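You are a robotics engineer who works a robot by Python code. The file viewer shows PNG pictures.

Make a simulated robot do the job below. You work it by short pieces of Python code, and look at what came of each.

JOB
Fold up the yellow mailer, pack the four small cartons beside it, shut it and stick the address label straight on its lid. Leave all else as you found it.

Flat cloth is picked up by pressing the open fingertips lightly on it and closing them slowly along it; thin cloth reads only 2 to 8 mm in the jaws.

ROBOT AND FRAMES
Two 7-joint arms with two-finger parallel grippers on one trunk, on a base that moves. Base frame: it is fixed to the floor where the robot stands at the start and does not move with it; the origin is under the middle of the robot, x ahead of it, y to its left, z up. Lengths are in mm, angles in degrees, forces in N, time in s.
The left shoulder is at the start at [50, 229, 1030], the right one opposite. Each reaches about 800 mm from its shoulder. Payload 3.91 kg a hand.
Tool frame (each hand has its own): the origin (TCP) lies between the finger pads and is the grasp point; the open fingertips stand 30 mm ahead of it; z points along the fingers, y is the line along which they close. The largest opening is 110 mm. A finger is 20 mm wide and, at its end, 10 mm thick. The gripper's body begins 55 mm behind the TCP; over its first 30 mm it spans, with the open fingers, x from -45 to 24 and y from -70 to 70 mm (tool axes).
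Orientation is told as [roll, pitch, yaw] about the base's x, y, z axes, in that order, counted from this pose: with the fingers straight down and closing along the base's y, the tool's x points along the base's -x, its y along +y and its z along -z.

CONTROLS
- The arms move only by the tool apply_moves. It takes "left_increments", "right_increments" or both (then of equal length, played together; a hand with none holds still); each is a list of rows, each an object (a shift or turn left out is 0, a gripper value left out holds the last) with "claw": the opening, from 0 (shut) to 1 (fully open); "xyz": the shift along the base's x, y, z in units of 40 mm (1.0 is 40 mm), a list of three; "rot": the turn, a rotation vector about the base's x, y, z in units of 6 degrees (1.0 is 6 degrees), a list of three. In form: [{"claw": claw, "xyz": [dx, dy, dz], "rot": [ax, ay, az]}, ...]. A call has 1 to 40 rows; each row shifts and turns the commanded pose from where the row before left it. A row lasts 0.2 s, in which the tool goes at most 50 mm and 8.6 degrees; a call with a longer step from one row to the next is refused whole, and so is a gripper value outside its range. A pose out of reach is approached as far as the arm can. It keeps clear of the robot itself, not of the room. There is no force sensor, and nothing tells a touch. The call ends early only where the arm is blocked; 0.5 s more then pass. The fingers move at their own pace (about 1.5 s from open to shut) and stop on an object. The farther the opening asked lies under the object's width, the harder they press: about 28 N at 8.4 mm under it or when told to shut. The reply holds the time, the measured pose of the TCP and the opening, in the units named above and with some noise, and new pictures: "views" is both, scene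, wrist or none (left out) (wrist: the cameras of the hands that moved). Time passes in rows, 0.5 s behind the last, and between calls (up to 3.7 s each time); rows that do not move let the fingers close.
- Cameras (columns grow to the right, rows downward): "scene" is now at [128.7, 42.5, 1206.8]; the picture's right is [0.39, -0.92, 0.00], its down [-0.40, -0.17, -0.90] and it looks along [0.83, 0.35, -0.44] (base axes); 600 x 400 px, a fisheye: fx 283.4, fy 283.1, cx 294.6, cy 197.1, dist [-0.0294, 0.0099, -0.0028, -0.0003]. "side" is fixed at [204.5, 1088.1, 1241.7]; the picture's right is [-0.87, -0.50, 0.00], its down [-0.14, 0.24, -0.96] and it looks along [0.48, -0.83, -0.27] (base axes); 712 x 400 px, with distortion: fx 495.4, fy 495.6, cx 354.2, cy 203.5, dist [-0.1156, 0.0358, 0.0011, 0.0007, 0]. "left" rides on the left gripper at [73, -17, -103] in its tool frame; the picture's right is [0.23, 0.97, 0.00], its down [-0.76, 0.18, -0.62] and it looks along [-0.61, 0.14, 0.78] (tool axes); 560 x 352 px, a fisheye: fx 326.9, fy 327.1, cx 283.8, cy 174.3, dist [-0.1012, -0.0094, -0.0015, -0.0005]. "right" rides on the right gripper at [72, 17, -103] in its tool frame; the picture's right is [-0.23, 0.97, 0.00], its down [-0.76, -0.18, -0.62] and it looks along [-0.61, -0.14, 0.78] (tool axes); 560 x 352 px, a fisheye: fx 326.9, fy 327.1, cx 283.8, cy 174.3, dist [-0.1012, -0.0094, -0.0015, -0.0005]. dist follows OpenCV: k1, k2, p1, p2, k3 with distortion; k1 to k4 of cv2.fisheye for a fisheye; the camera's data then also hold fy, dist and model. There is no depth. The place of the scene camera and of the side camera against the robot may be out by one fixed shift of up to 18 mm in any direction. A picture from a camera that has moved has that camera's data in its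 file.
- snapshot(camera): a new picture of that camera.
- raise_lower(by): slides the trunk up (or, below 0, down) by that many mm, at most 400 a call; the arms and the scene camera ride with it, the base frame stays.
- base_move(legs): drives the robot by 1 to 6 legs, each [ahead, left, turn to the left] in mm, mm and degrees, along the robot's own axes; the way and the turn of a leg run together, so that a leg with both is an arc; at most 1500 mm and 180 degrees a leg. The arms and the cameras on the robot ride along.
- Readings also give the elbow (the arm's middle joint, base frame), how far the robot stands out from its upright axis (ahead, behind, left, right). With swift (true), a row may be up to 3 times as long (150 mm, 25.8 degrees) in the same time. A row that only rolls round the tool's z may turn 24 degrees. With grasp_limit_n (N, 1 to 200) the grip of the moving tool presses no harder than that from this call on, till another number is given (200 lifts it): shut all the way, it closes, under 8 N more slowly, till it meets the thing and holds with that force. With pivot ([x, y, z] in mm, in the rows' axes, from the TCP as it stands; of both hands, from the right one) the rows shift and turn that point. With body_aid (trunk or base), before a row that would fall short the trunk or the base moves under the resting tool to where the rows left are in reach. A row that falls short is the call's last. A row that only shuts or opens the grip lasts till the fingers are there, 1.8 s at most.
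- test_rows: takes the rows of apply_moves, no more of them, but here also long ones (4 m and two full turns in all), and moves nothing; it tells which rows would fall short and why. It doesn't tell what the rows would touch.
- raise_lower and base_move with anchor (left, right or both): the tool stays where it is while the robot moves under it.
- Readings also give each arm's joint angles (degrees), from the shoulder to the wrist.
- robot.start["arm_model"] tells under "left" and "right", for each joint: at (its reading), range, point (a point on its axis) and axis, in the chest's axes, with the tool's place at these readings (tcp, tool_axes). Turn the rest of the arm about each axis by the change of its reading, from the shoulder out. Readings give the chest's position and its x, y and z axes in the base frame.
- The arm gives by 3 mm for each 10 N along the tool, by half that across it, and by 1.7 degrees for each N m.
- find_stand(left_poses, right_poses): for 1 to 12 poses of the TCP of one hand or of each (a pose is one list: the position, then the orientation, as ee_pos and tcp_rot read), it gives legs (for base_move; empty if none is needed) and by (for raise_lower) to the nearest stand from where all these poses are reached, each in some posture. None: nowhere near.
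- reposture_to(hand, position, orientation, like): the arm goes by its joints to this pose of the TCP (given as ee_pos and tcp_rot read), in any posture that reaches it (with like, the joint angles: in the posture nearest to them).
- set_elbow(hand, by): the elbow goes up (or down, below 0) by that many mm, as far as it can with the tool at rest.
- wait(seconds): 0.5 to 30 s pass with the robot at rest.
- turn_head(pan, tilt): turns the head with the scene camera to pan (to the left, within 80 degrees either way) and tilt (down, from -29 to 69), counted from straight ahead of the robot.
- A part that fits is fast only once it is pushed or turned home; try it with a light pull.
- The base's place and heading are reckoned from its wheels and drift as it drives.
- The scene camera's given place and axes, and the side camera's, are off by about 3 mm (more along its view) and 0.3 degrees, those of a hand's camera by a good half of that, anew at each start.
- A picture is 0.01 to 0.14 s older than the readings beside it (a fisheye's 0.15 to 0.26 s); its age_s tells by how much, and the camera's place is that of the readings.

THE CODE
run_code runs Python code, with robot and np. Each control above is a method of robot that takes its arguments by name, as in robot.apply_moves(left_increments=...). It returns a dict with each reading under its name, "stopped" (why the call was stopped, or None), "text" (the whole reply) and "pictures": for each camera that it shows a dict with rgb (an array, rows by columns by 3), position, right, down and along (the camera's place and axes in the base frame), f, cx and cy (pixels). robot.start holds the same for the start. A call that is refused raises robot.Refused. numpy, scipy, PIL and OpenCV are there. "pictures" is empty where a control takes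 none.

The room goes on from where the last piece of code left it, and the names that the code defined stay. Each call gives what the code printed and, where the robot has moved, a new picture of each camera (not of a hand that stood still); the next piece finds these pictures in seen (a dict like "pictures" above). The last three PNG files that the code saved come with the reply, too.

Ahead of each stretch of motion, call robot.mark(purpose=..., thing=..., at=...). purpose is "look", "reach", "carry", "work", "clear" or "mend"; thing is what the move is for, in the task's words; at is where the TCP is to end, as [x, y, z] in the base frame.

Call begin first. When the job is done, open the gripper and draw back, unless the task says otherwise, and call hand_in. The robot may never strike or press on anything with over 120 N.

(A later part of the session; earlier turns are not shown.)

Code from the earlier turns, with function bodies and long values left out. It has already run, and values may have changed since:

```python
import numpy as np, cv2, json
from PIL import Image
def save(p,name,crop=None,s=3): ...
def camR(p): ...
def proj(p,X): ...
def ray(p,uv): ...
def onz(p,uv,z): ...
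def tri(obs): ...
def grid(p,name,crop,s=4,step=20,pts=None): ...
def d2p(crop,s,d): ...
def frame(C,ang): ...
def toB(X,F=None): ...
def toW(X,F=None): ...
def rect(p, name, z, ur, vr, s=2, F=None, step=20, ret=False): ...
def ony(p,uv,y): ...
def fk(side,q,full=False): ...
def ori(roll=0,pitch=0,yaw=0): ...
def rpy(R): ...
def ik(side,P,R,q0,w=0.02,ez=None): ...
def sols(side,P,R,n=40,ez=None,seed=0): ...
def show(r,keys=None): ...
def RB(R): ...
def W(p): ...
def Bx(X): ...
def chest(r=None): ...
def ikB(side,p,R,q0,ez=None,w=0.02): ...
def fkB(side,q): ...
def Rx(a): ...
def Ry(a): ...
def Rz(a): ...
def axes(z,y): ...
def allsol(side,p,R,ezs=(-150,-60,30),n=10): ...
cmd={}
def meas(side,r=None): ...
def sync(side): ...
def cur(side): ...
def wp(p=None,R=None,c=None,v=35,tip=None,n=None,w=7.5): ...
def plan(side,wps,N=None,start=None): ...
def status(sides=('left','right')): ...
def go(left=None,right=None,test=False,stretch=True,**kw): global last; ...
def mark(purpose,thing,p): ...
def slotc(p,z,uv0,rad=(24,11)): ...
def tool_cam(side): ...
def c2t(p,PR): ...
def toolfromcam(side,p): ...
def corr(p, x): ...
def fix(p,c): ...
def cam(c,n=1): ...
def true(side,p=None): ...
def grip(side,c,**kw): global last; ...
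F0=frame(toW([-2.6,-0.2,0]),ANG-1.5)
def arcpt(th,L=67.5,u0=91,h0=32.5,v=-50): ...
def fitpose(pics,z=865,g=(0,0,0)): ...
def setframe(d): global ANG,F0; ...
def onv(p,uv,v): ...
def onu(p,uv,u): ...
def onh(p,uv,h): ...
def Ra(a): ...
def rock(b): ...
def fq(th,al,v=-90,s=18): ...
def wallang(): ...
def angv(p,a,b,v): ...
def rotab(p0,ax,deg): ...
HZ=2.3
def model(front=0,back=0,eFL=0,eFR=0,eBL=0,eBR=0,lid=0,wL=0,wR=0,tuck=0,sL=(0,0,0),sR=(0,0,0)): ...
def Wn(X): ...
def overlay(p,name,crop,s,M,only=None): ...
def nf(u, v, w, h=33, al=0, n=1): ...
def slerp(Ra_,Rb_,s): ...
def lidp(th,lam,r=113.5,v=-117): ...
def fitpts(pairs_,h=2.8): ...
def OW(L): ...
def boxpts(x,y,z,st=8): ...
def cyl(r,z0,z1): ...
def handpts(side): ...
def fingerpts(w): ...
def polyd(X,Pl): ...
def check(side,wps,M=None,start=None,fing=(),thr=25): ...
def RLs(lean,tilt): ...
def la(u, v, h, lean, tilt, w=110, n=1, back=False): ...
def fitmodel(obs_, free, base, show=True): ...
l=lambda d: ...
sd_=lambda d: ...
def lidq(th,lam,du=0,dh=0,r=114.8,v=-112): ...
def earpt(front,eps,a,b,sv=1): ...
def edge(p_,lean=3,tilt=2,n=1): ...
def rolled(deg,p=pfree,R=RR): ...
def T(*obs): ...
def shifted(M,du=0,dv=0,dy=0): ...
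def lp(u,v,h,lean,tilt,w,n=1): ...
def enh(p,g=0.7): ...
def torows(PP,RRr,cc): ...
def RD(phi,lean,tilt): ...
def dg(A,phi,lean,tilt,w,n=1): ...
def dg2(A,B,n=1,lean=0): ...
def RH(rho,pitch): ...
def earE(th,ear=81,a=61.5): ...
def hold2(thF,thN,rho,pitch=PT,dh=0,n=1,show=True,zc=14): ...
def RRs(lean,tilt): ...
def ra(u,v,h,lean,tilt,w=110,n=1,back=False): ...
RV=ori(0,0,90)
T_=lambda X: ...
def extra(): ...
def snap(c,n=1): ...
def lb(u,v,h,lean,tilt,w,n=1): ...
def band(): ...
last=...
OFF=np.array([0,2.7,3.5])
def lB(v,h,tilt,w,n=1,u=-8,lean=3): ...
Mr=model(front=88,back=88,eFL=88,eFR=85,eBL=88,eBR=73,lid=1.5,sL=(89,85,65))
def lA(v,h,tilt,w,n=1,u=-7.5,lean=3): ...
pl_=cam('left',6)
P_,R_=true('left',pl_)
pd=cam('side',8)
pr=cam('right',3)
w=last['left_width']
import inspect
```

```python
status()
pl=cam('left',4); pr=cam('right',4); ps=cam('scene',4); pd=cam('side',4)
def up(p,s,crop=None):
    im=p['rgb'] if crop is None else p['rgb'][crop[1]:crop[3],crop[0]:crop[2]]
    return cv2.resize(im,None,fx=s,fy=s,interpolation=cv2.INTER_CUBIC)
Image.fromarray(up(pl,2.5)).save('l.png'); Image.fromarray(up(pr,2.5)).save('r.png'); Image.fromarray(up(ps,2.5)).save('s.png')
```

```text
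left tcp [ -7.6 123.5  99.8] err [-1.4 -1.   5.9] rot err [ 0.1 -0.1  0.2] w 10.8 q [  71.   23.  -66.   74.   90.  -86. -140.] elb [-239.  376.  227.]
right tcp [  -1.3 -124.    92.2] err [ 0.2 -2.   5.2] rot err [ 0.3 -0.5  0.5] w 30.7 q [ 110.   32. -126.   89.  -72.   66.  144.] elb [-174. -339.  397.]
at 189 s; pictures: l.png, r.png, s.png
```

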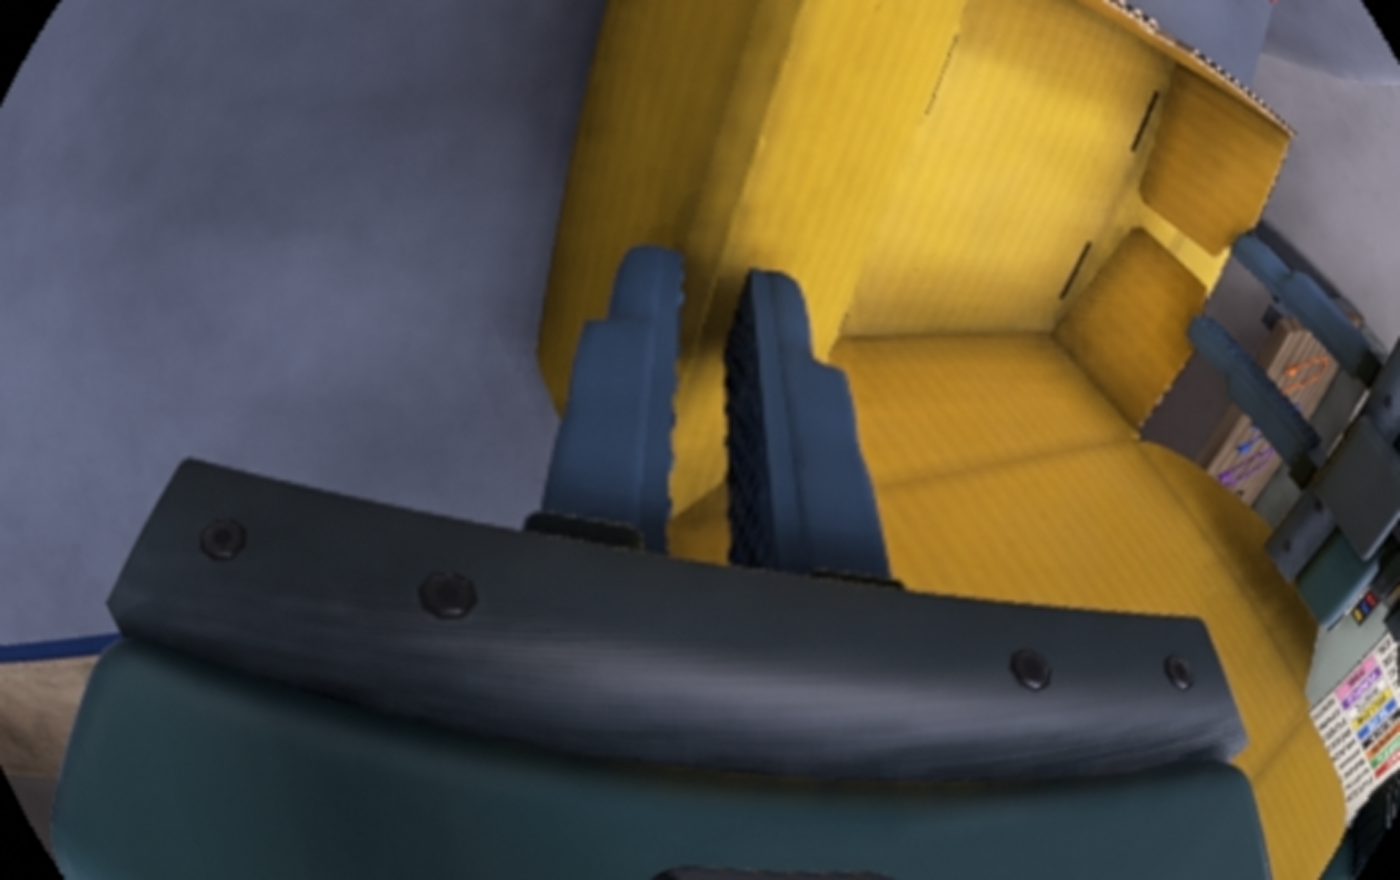

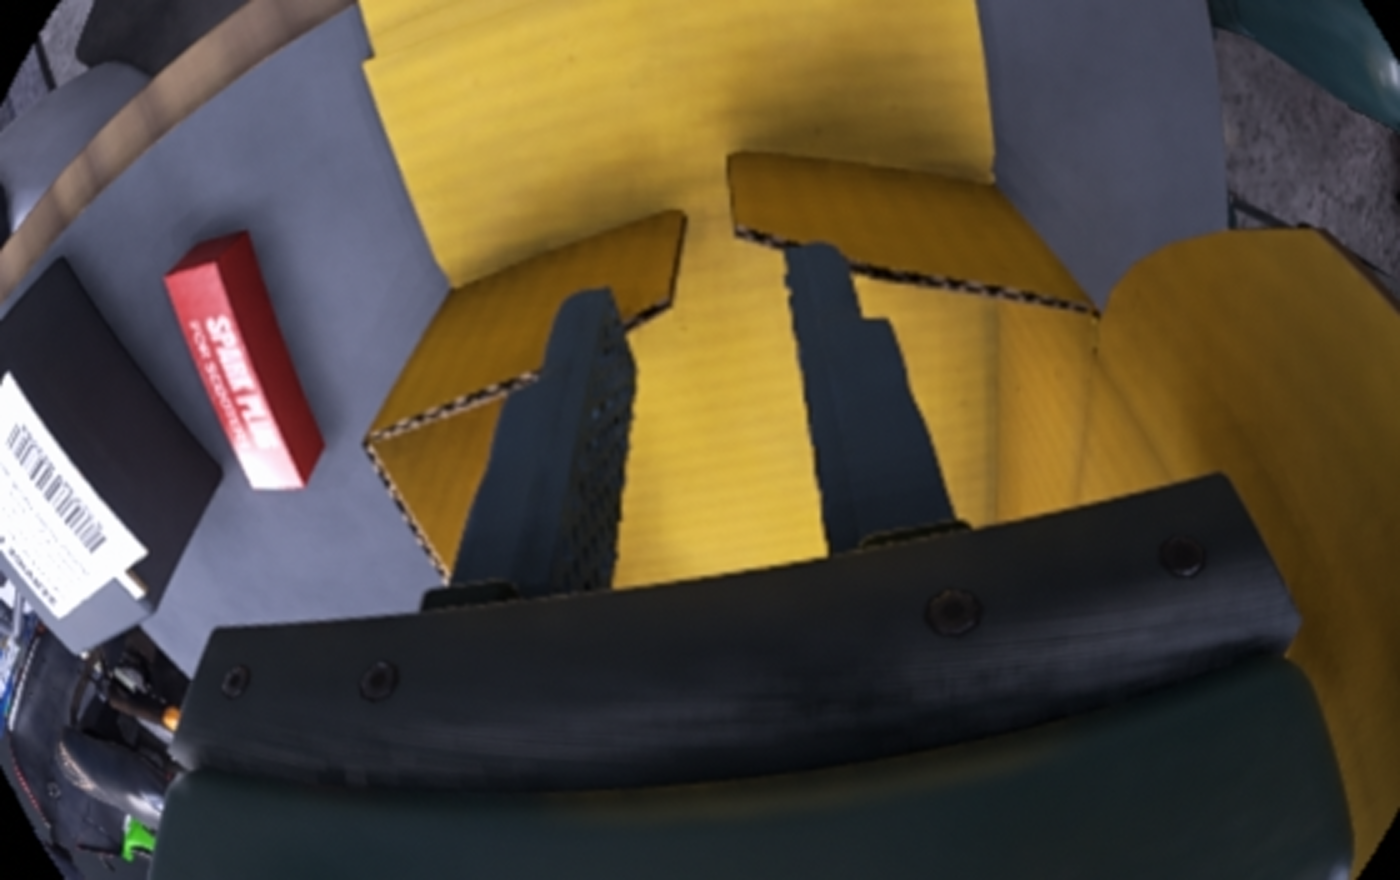

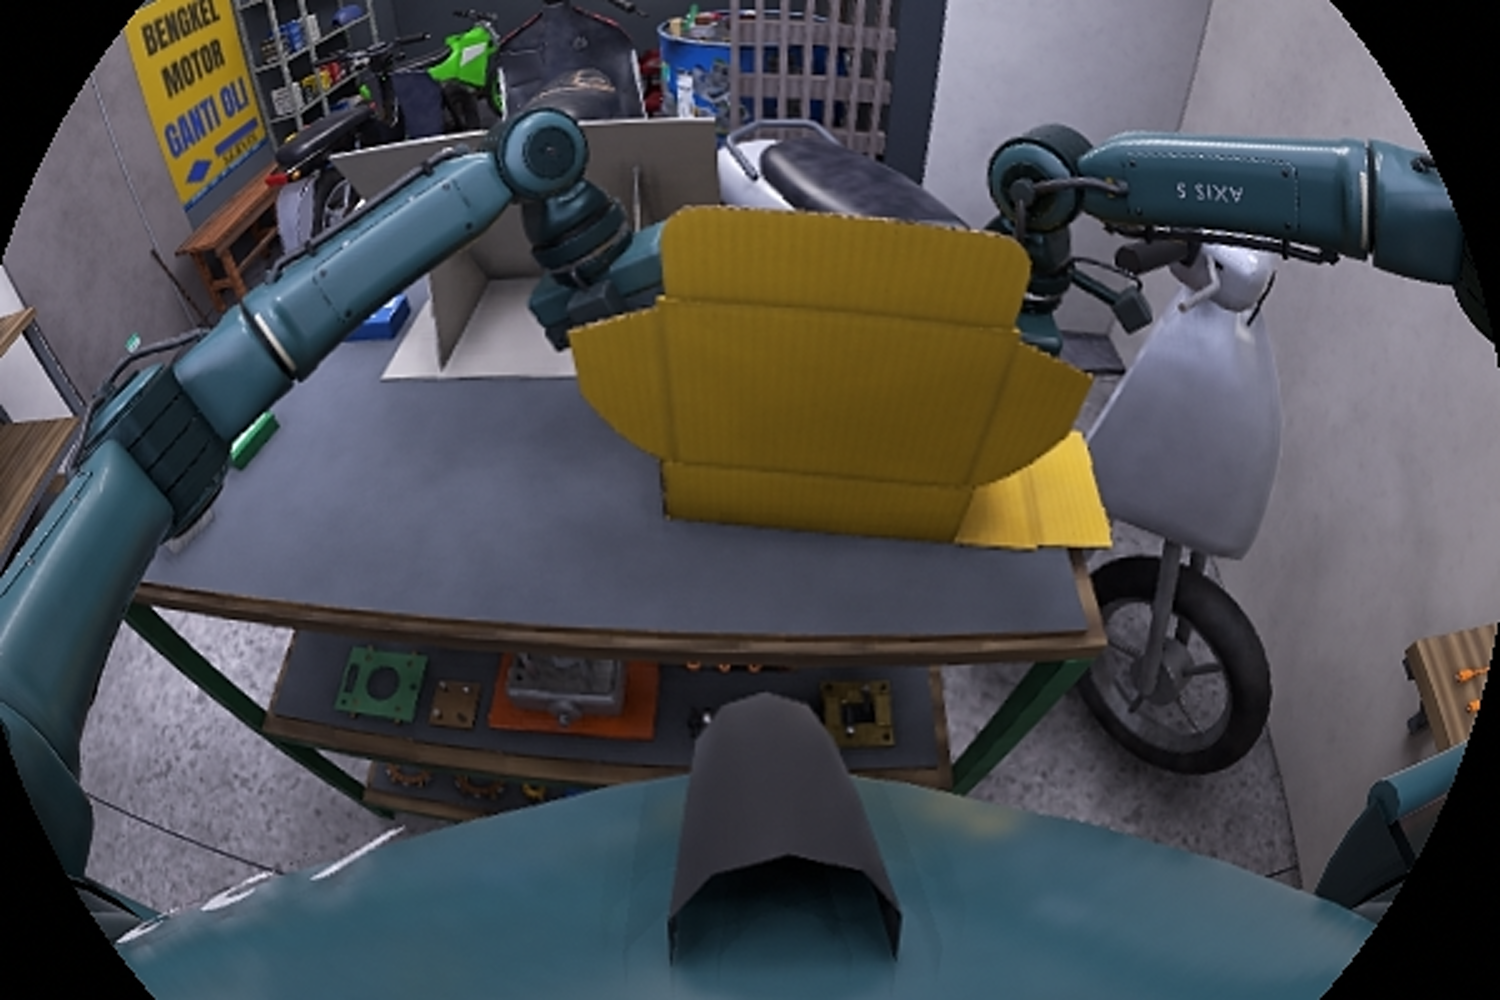

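```python
def fingerov(p,side,name,crop,s,ledge=-3,t2=18):
    P,R=toolfromcam(side,p.get('raw',p)); w=last[side+'_width']
    im=cv2.resize(enh(p,0.6)['rgb'][crop[1]:crop[3],crop[0]:crop[2]],None,fx=s,fy=s,interpolation=cv2.INTER_CUBIC).copy()
    for sg in (-1,1):
        for x in (10,-10):
            pts=np.array([[x,sg*(w/2+a),z] for a,z in ((0,-50),(0,30),(10,30),(10,ledge),(t2,ledge),(t2,-50))],float)
            X=np.concatenate([np.linspace(pts[i],pts[i+1],6) for i in range(len(pts)-1)])
            uv=proj(p,P+X@R.T)
            cv2.polylines(im,[np.int32(((uv-crop[:2]+.5)*s)*8)],False,(255,0,0) if x>0 else (0,255,0),1,cv2.LINE_AA,3)
    Image.fromarray(im).save(name)
fingerov(pl,'left','a.png',np.array([190,70,380,250]),7)
fingerov(pr,'right','b.png',np.array([160,80,400,260]),6)
print(OFF,HZ)
```

```text
[0.  2.7 3.5] 2.3
at 189 s; pictures: a.png, b.png
```

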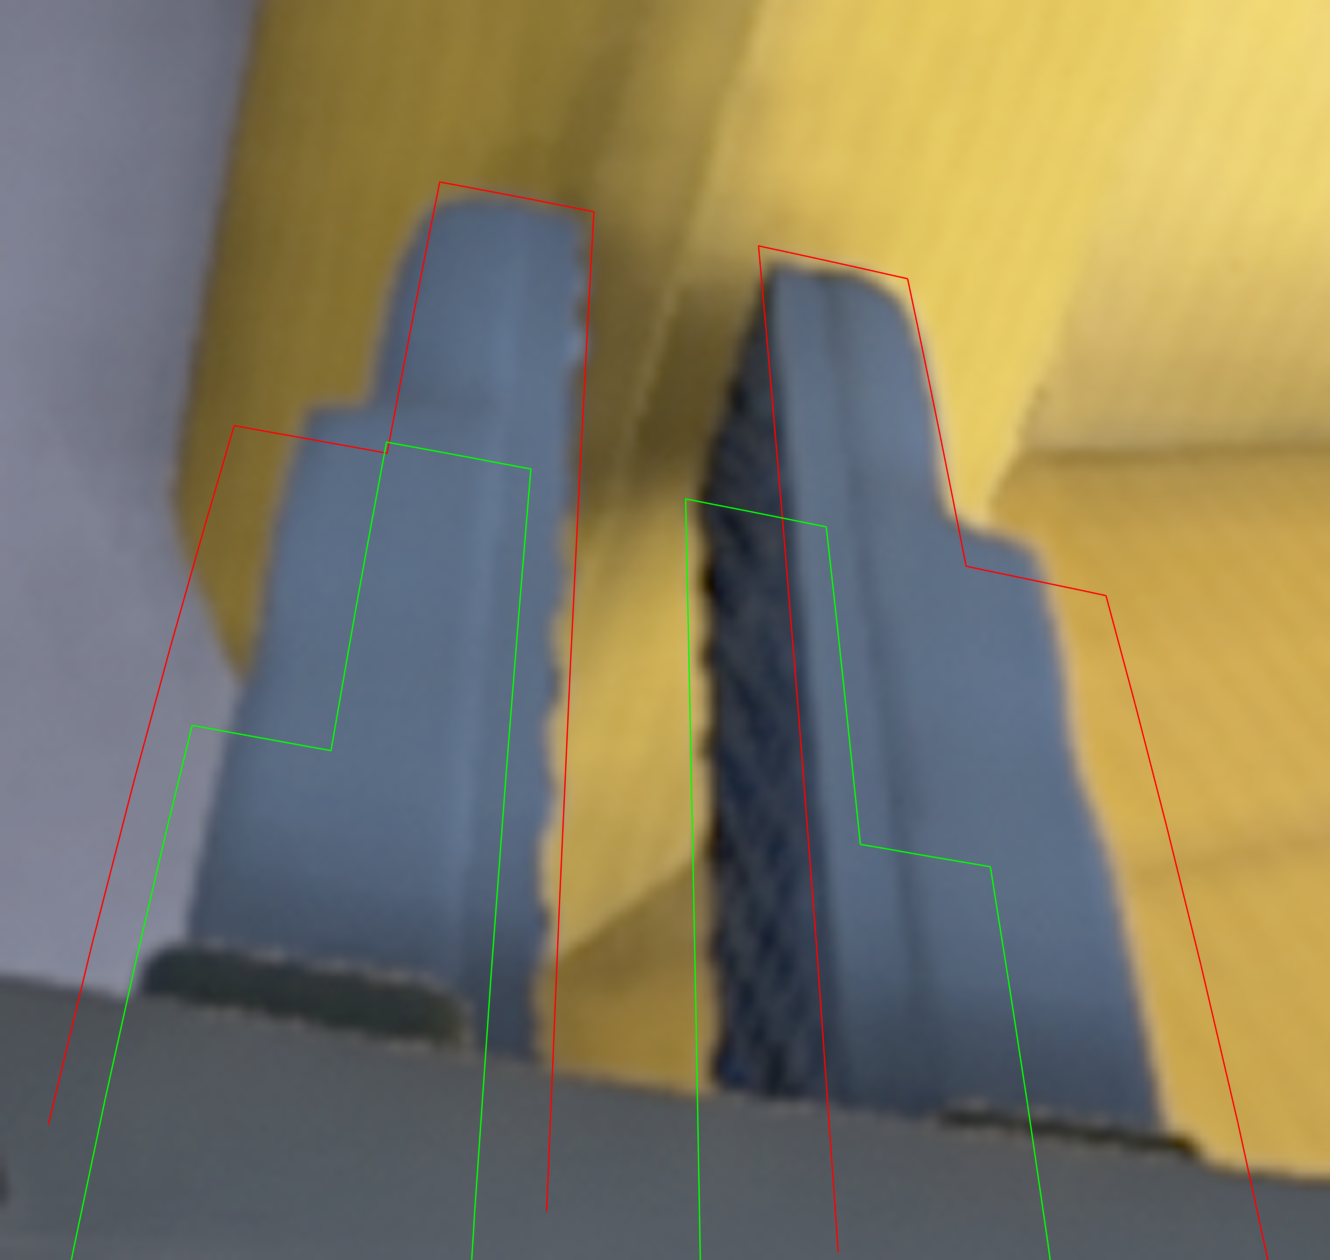

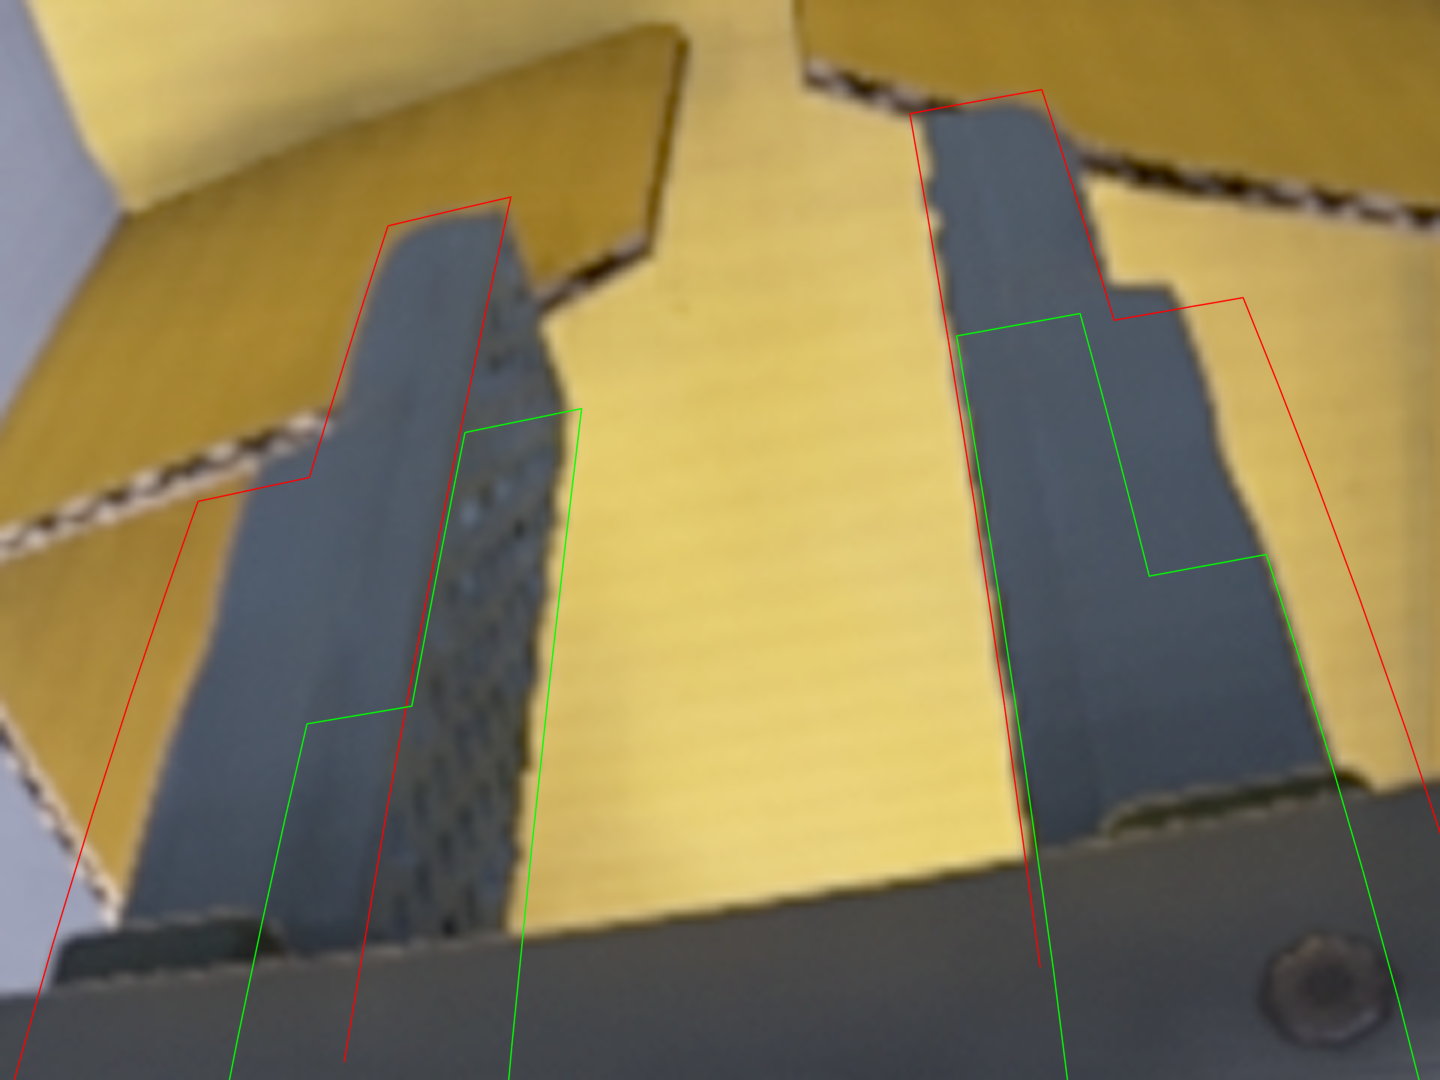

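```python
def lK(v,h,tilt,w=20,n=1,u=-3,lean=3): return wp([u,v+2,h+3],RLs(lean,tilt),c=w,tip=[0,-(w/2+10),30],n=n)   # back edge of the left hand's outer fingertip
def kpos(side='left'):
    P,R=toolfromcam(side,snap(side,3)); w=last[side+'_width']; sg=-1 if side=='left' else 1
    print('back edge',Bx(P+R@np.array([0,sg*(w/2+10),30])),'step root',Bx(P+R@np.array([0,sg*(w/2+10),2])),'z',np.round(F0[1]@R[:,2],3),'w',w)
Lw=[lK(127,77,19,11,2,u=-7),lK(124,79,9,20,2,u=-5),lK(112,77,1,20,2),lK(101,72.5,-3,20,1.5),lK(92,66,-3,20,1.5),lK(91.5,61,-3,20,1)]
M=model(front=88,back=89,eFL=88,eBL=88,eFR=80,eBR=80,lid=3)
check('left',Lw,{k:M[k] for k in ('lid','wL','tuck','front','back')})
go(left=Lw,test=True);
print(cur('right'))
```

```text
left 10 rows {'lid': (24.1, 3), 'wL': (21.7, 1), 'tuck': (24.8, 4), 'hmin': (112.9, 0), 'f:hmin': (59.8, 0)}
10 rows; every row is in reach
(array([  -1.5, -122. ,   87. ]), array([[-0., -1.,  0.],
       [-1.,  0.,  0.],
       [ 0.,  0., -1.]]))
at 189 s; pictures: scene, side
```

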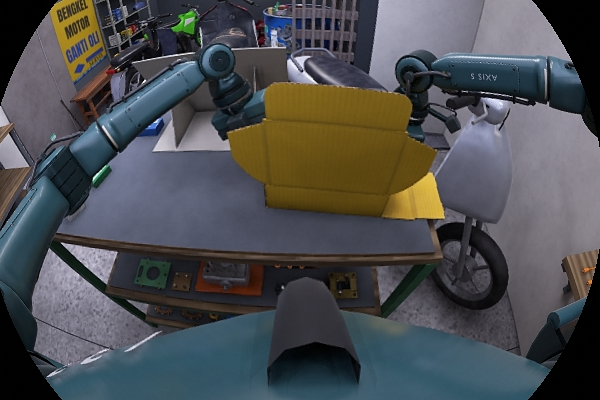

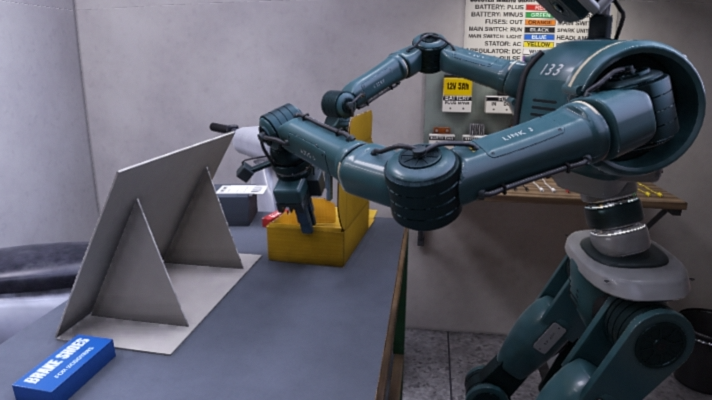

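```python
mark('work','yellow mailer: left inner wall',[-3,72,90])
go(left=Lw,right=[wp([-1.5,-122,84],n=3)],stretch=False); extra(); kpos()
pl=cam('left',3); Image.fromarray(up(enh(pl),2.5)).save('l.png')
```

```text
t 191.5 10 rows
left tcp [-2.3 71.5 89.7] err [-0.8 -0.4 -3.2] rot err [ 0.7 -0.3 -0. ] w 20.0 q [  80.    4.  -80.   62.   76.  -98. -130.] elb [-203.  274.  265.]
right tcp [  -0.8 -122.9   91.1] err [ 0.7 -0.9  7.1] rot err [ 0.2 -0.2  0.5] w 29.8 q [ 110.   32. -126.   89.  -72.   66.  144.] elb [-176. -338.  397.]
extra: [] []
back edge [-2.2 92.6 61. ] step root [-0.9 90.8 88.9] z [-0.   0.1 -1. ] w 20.0
at 191 s; pictures: scene, left, side, l.png
```

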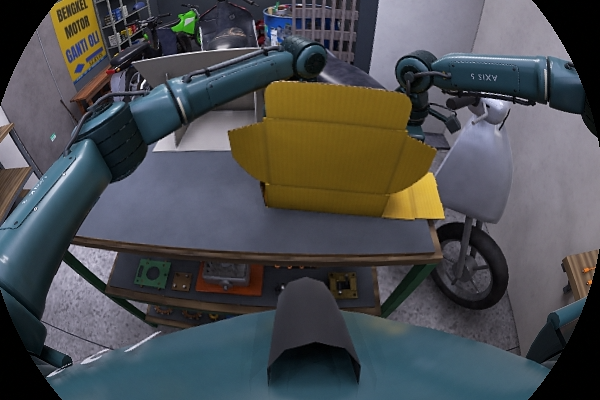

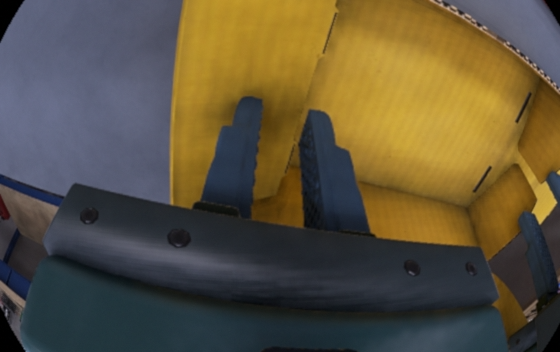

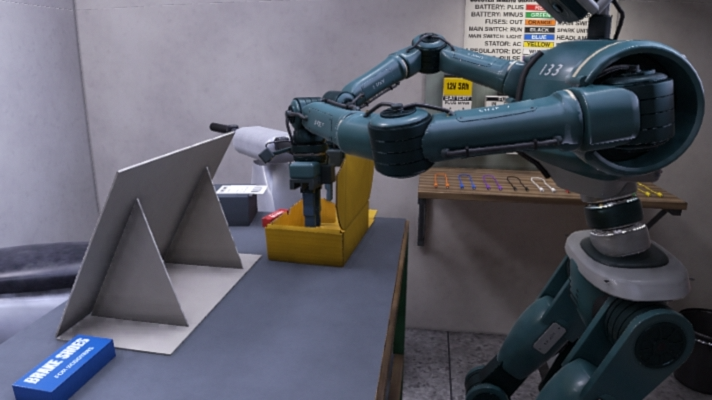

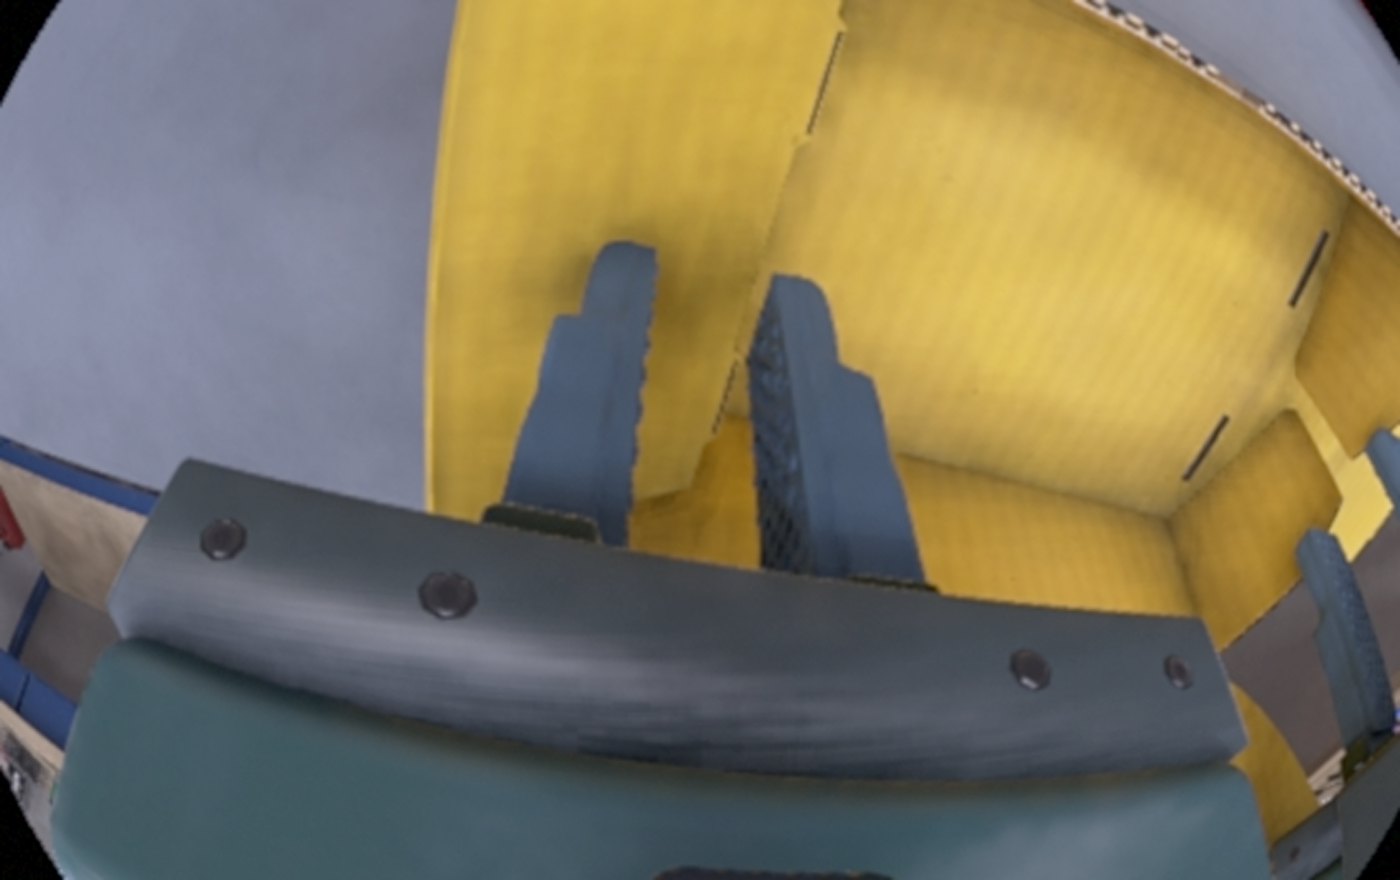

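```python
def sideprof(a1,a2,a3):
    h1=np.array([114,HZ]); d=lambda a:np.array([np.cos(np.radians(a)),np.sin(np.radians(a))])
    h2=h1+69.5*d(a1); h3=h2+5*d(a1+a2); e=h3+68*d(a1+a2+a3); return h2,h3,e
def vh_ray(p,uv):   # the plane through the camera along u: gives the line in (v,h)
    c=Bx(p['position']); r=F0[1]@ray(p,uv)[0]; return c[1:],r[1:]/np.linalg.norm(r[1:])
for name,uvs in (('hinge sil',[(458,0),(433,240),(424,400),(431,510)]),('strip/panel',[(465,0),(441,240),(433,400),(440,510)]),('edge',[(800,150),(770,250),(745,345),(700,470)]),('tab',[(841,35),(809,135),(738,362),(715,432)])):
    for uv in uvs:
        c,r=vh_ray(pl,(np.array(uv)+.5)/2.5-.5); print(name,uv,'cam',c,'v at h=72/60/40/25:',[round(float(c[0]+r[0]/r[1]*(h-c[1])),1) for h in (72,60,40,25)])
for uv in ((1326,232),(1293,305),(1226,417),(1186,479)):
    print('slot',Bx(onh(pl,(np.array(uv)+.5)/2.5-.5,3)) if False else '', end='')
    c=Bx(pl['position']); r=F0[1]@ray(pl,(np.array(uv)+.5)/2.5-.5)[0]; print(c+r*(3-c[2])/r[2])
overlay(enh(pl),'l.png',np.array([120,0,560,260]),3,model(front=88,back=89,eFL=88,eBL=88,eFR=80,eBR=80,lid=3,sL=(84,60,65)),only=('base','front','back','oL','iL'))
```

```text
hinge sil (458, 0) cam [ 80.1 188.4] v at h=72/60/40/25: [121.8, 126.1, 133.3, 138.7]
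hinge sil (433, 240) cam [ 80.1 188.4] v at h=72/60/40/25: [121.5, 125.7, 132.9, 138.2]
hinge sil (424, 400) cam [ 80.1 188.4] v at h=72/60/40/25: [122.3, 126.7, 134.0, 139.4]
hinge sil (431, 510) cam [ 80.1 188.4] v at h=72/60/40/25: [121.2, 125.5, 132.5, 137.8]
strip/panel (465, 0) cam [ 80.1 188.4] v at h=72/60/40/25: [120.7, 124.9, 131.8, 137.1]
strip/panel (441, 240) cam [ 80.1 188.4] v at h=72/60/40/25: [120.0, 124.1, 130.9, 136.1]
strip/panel (433, 400) cam [ 80.1 188.4] v at h=72/60/40/25: [120.4, 124.5, 131.4, 136.6]
strip/panel (440, 510) cam [ 80.1 188.4] v at h=72/60/40/25: [119.0, 123.0, 129.7, 134.7]
edge (800, 150) cam [ 80.1 188.4] v at h=72/60/40/25: [65.5, 64.0, 61.5, 59.6]
edge (770, 250) cam [ 80.1 188.4] v at h=72/60/40/25: [65.3, 63.8, 61.3, 59.4]
edge (745, 345) cam [ 80.1 188.4] v at h=72/60/40/25: [64.6, 63.0, 60.3, 58.3]
edge (700, 470) cam [ 80.1 188.4] v at h=72/60/40/25: [65.6, 64.1, 61.6, 59.8]
tab (841, 35) cam [ 80.1 188.4] v at h=72/60/40/25: [64.8, 63.2, 60.5, 58.6]
tab (809, 135) cam [ 80.1 188.4] v at h=72/60/40/25: [64.9, 63.3, 60.7, 58.7]
tab (738, 362) cam [ 80.1 188.4] v at h=72/60/40/25: [64.9, 63.3, 60.7, 58.7]
tab (715, 432) cam [ 80.1 188.4] v at h=72/60/40/25: [65.0, 63.5, 60.9, 59.0]
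slot [  54.7 -108.2    3. ]
slot [  25.2 -109.     3. ]
slot [ -23.5 -107.9    3. ]
slot [ -52.8 -108.5    3. ]
at 191 s; pictures: l.png
```

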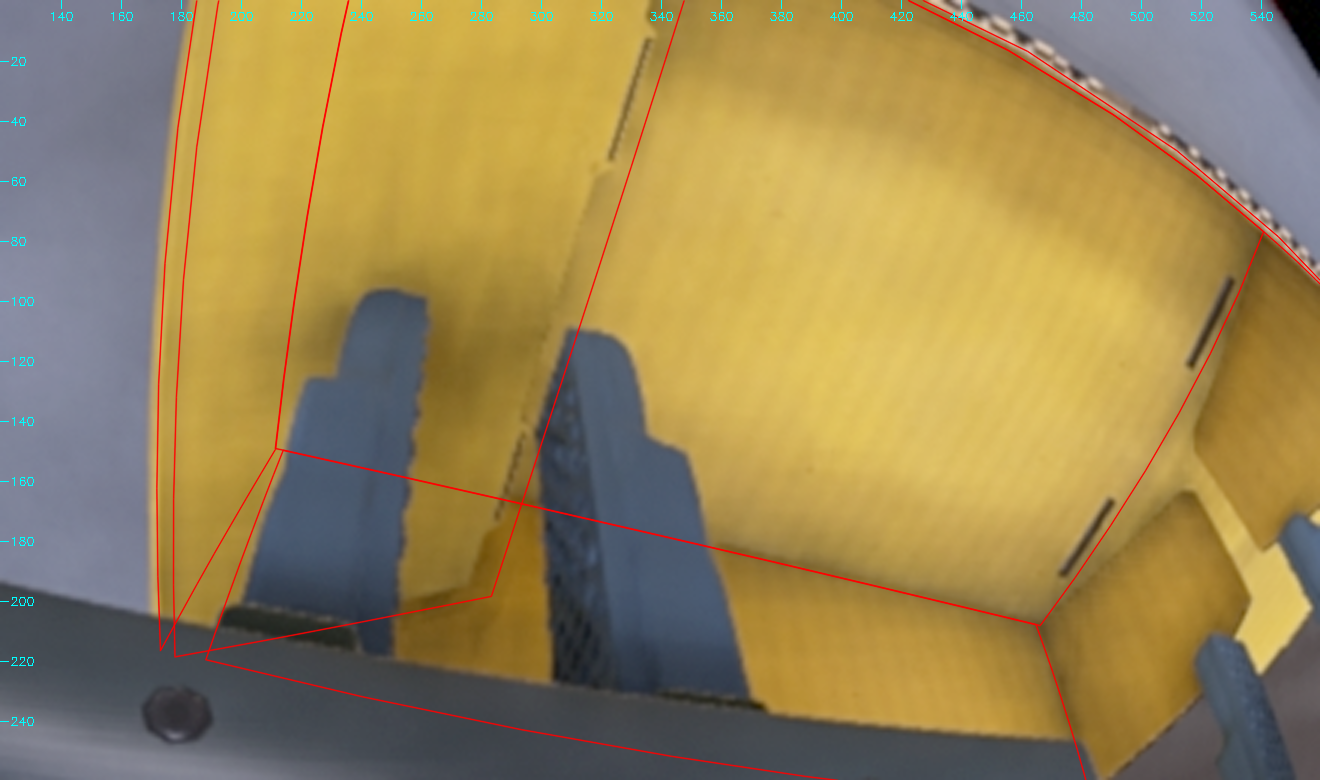

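```python
mark('mend','yellow mailer: left inner wall',[-3,137,123])
Lw=[lK(100,70,-1,20,1.2),lK(115,77,5,20,1.2),lK(132,82,13,20,1.3),lK(143,88,20,20,1.3)]
go(left=Lw); extra(); kpos()
pl=cam('left',3); pd=cam('side',3); Image.fromarray(up(enh(pl),2.5)).save('l.png'); Image.fromarray(up(enh(pd),6,(230,150,400,280))).save('d.png')
```

```text
t 192.9 5 rows
left tcp [ -2.8 136.2 120.4] err [-1.6 -0.2 -5.6] rot err [ 0.3 -0.3  0.1] w 19.9 q [  75.   23.  -67.   73.   88.  -91. -138.] elb [-233.  374.  247.]
extra: [] []
back edge [ -2.8 143.7  87.8] step root [ -1.5 153.2 114.1] z [-0.  -0.3 -0.9] w 19.9
at 193 s; pictures: scene, left, side, l.png, d.png
```

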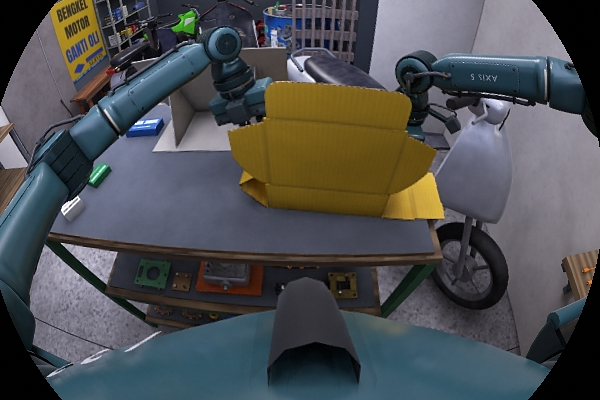

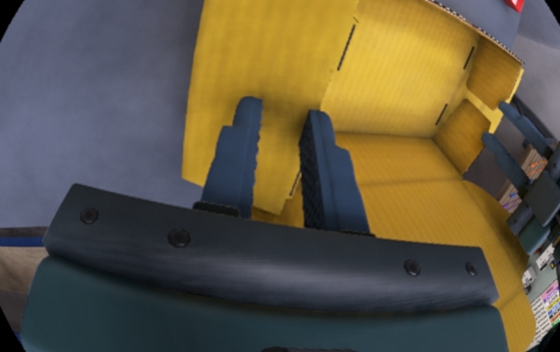

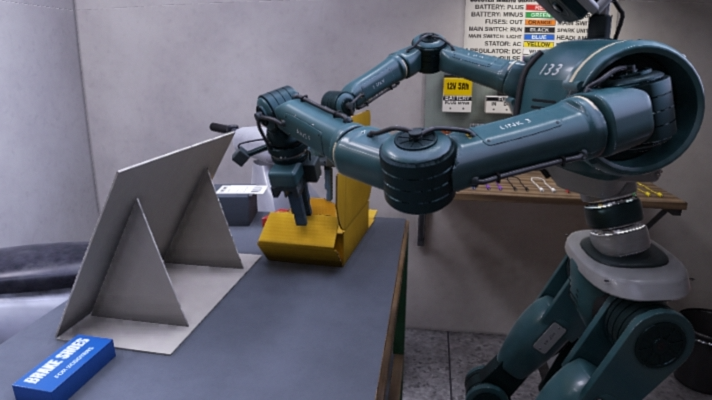

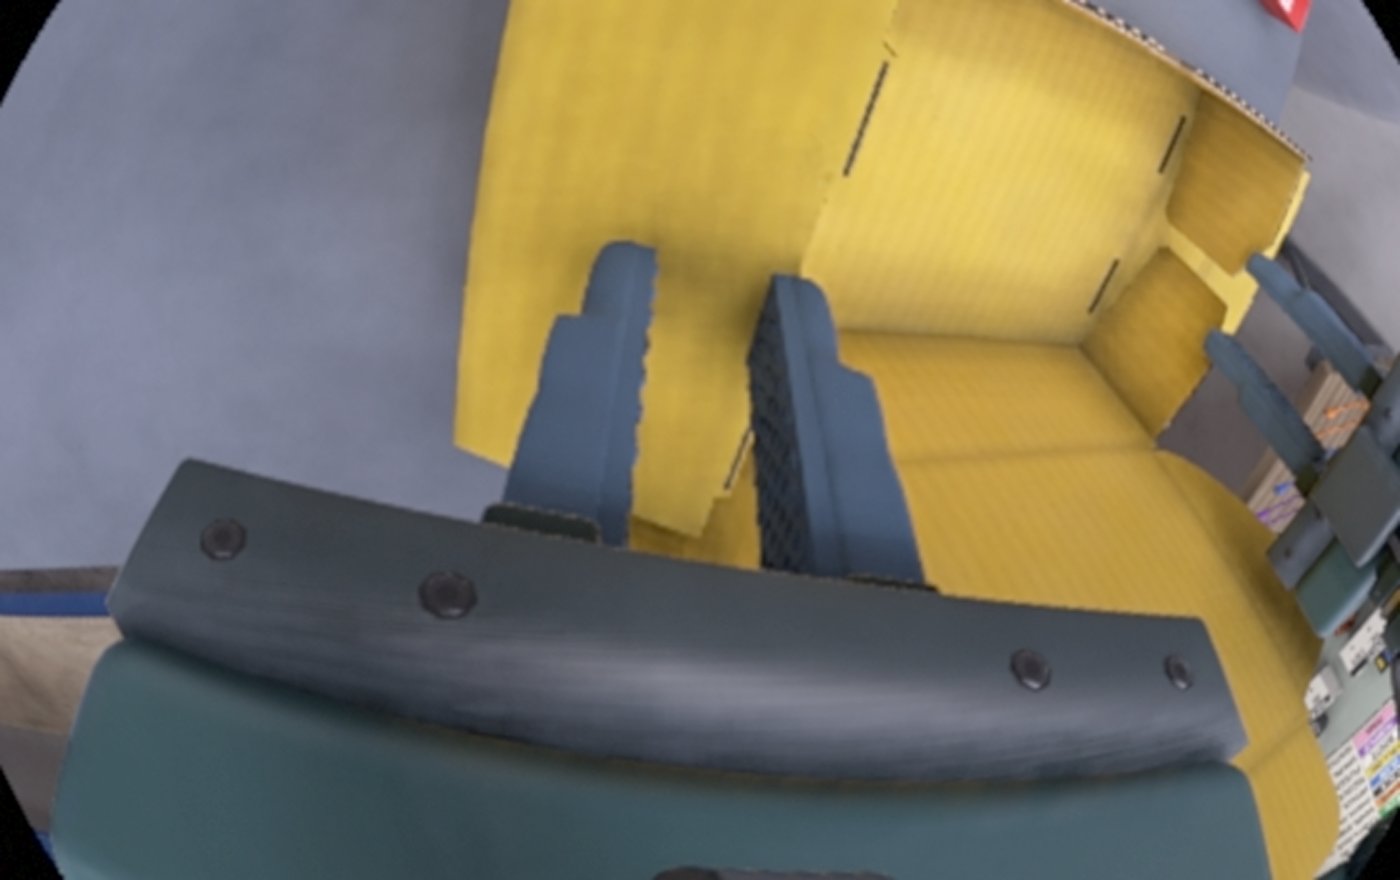

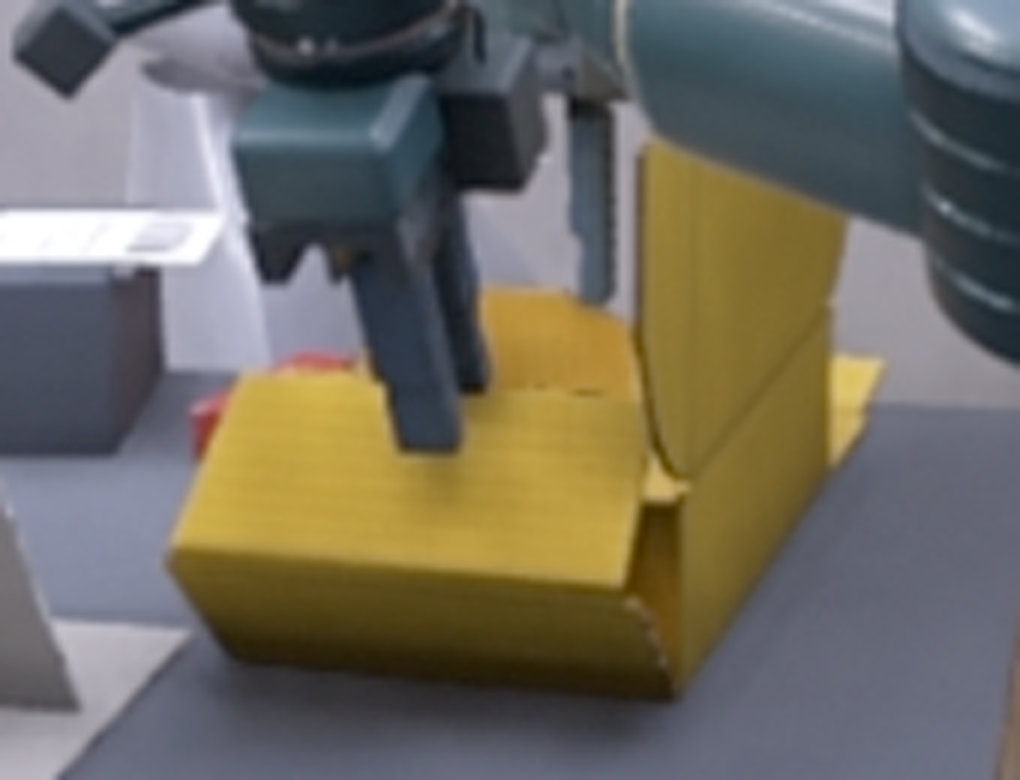

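```python
px=lambda uv,s=2.5,o=(0,0):(np.array(uv,float)+.5)/s-.5+np.array(o)
def onu(p,uv,u):
    c=Bx(p['position']); r=F0[1]@ray(p,uv)[0]; return c+r*(u-c[0])/r[0]
def onhh(p,uv,h):
    c=Bx(p['position']); r=F0[1]@ray(p,uv)[0]; return c+r*(h-c[2])/r[2]
def onv(p,uv,v):
    c=Bx(p['position']); r=F0[1]@ray(p,uv)[0]; return c+r*(v-c[1])/r[1]
print('hinge corner',onu(pl,px((455,442)),-71),'free corner',onu(pl,px((701,536)),-68.5))
print('tab',onu(pl,px((886,62)),54),onu(pl,px((846,176)),24),onu(pl,px((726,490)),-54))
for uv in [(513,0),(475,220),(460,370)]:
    c,r=vh_ray(pl,px(uv)); print([round(float(c[0]+r[0]/r[1]*(h-c[1])),1) for h in (65,60,55)])
print(Bx(tri([(pl,px((701,536))),(pd,px((641,402),6,(230,150)))])[0]),Bx(tri([(pl,px((455,442))),(pd,px((624,586),6,(230,150)))])[0]))
print(sideprof(51,47,47))
```

```text
hinge corner [-71.  164.2  57.2] free corner [-68.5 109.2  96.6]
tab [ 54.  116.7 111.7] [ 24.  100.4  88.4] [-54.  106.2  95.2]
[164.2, 163.5, 162.8]
[164.7, 164.0, 163.3]
[165.0, 164.3, 163.6]
[-62.6 112.6  99.2] [-70.1 164.4  58. ]
(array([157.7,  56.3]), array([157. ,  61.3]), array([101.3, 100.3]))
at 193 s; pictures: none, as the robot has not moved
```

```python
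mark('work','yellow mailer: left inner wall',[-3,74,88])
Lw=[lK(152,80,20,20,1.3),lK(146,73.5,20,20,1),lK(138,68.7,19,20,1),lK(126,70.6,8,20,1.5),lK(113.8,70.5,0,20,1.3),lK(101.5,68,-2,20,1.2),lK(92.5,63.5,-3,20,1.2),lK(94,57.5,-3,20,1.2)]
go(left=Lw); extra(); kpos()
pl=cam('left',3); Image.fromarray(up(enh(pl),2.5)).save('l.png')
```

```text
t 195.2 10 rows
left tcp [-3.4 71.3 96.2] err [-1.9 -3.1  6.8] rot err [ 1.1 -0.6  0.1] w 20.8 q [  80.    4.  -79.   62.   76.  -99. -130.] elb [-198.  278.  268.]
extra: [] []
back edge [-3.  94.4 67.2] step root [-1.8 92.4 95.1] z [-0.   0.1 -1. ] w 20.8
at 195 s; pictures: scene, left, side, l.png
```

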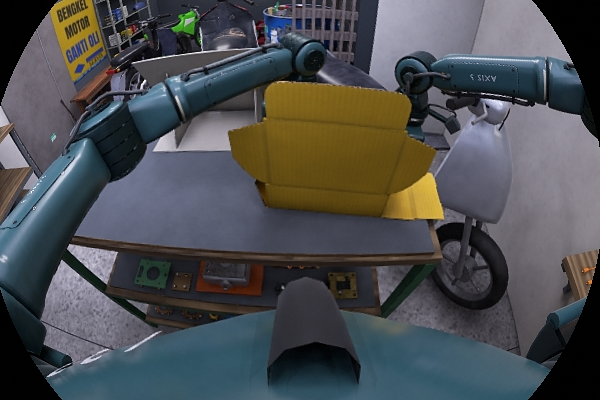

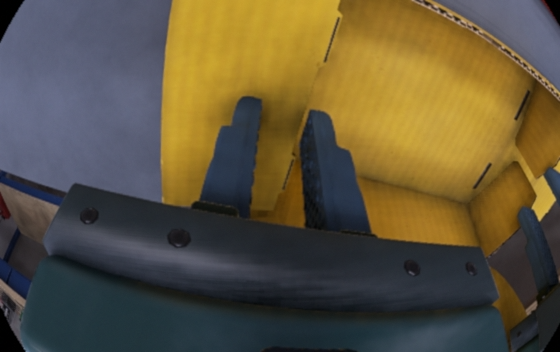

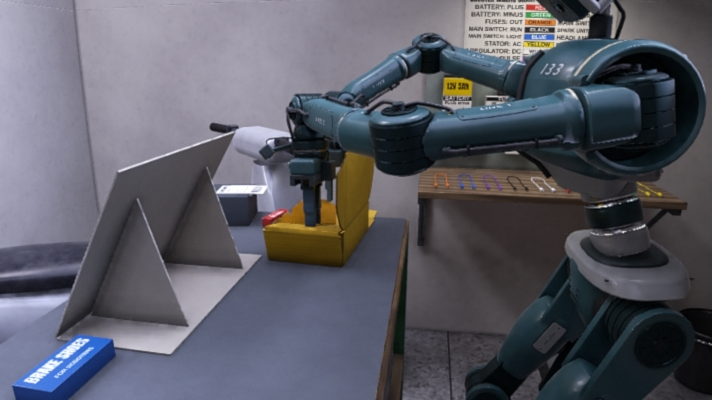

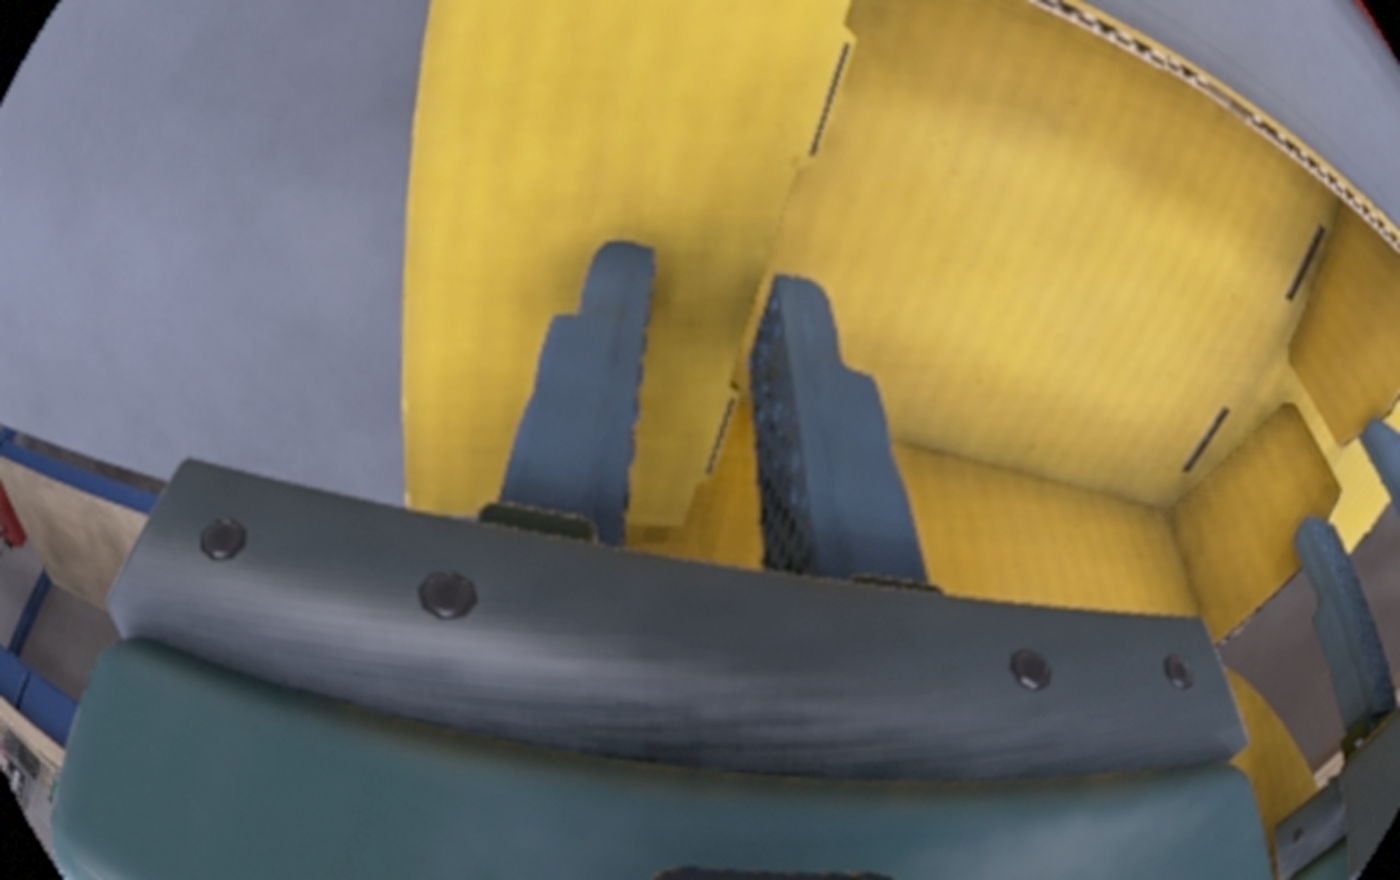

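```python
for uv in [(430,0),(405,220),(403,400)]:
    c,r=vh_ray(pl,px(uv)); print([round(float(c[0]+r[0]/r[1]*(h-c[1])),1) for h in (75,72,68)])
print('free corner',onu(pl,px((685,524)),-68.5),'tab',onu(pl,px((848,44)),54),onu(pl,px((812,156)),24),onu(pl,px((733,398)),-24),onu(pl,px((708,474)),-54))
for uv in ((1322,227),(1290,298),(1226,410),(1186,471)): print('slot',onhh(pl,px(uv),3))
pd=cam('side',4); pr=cam('right',3); Image.fromarray(up(enh(pd),7,(240,160,400,280))).save('d.png'); Image.fromarray(up(enh(pr),2.5)).save('r.png'); status()
```

```text
[129.5, 130.7, 132.3]
[129.8, 131.0, 132.7]
[129.6, 130.8, 132.4]
free corner [-68.5  64.1  58.9] tab [54.  64.6 77.1] [24.  60.4 46.3] [-24.   63.1  64.2] [-54.   62.   55.3]
slot [  54.8 -108.9    3. ]
slot [  25.5 -109.4    3. ]
slot [ -23.5 -109.2    3. ]
slot [ -52.6 -109.2    3. ]
left tcp [-3.4 71.3 96.2] err [-1.9 -3.1  6.8] rot err [ 1.1 -0.6  0.1] w 20.8 q [  80.    4.  -79.   62.   76.  -99. -130.] elb [-198.  278.  268.]
right tcp [  -1.3 -124.3   89.9] err [ 0.2 -2.3  5.9] rot err [ 0.1 -0.1  0.5] w 29.9 q [ 109.   32. -126.   89.  -71.   66.  144.] elb [-178. -337.  400.]
at 195 s; pictures: d.png, r.png
```

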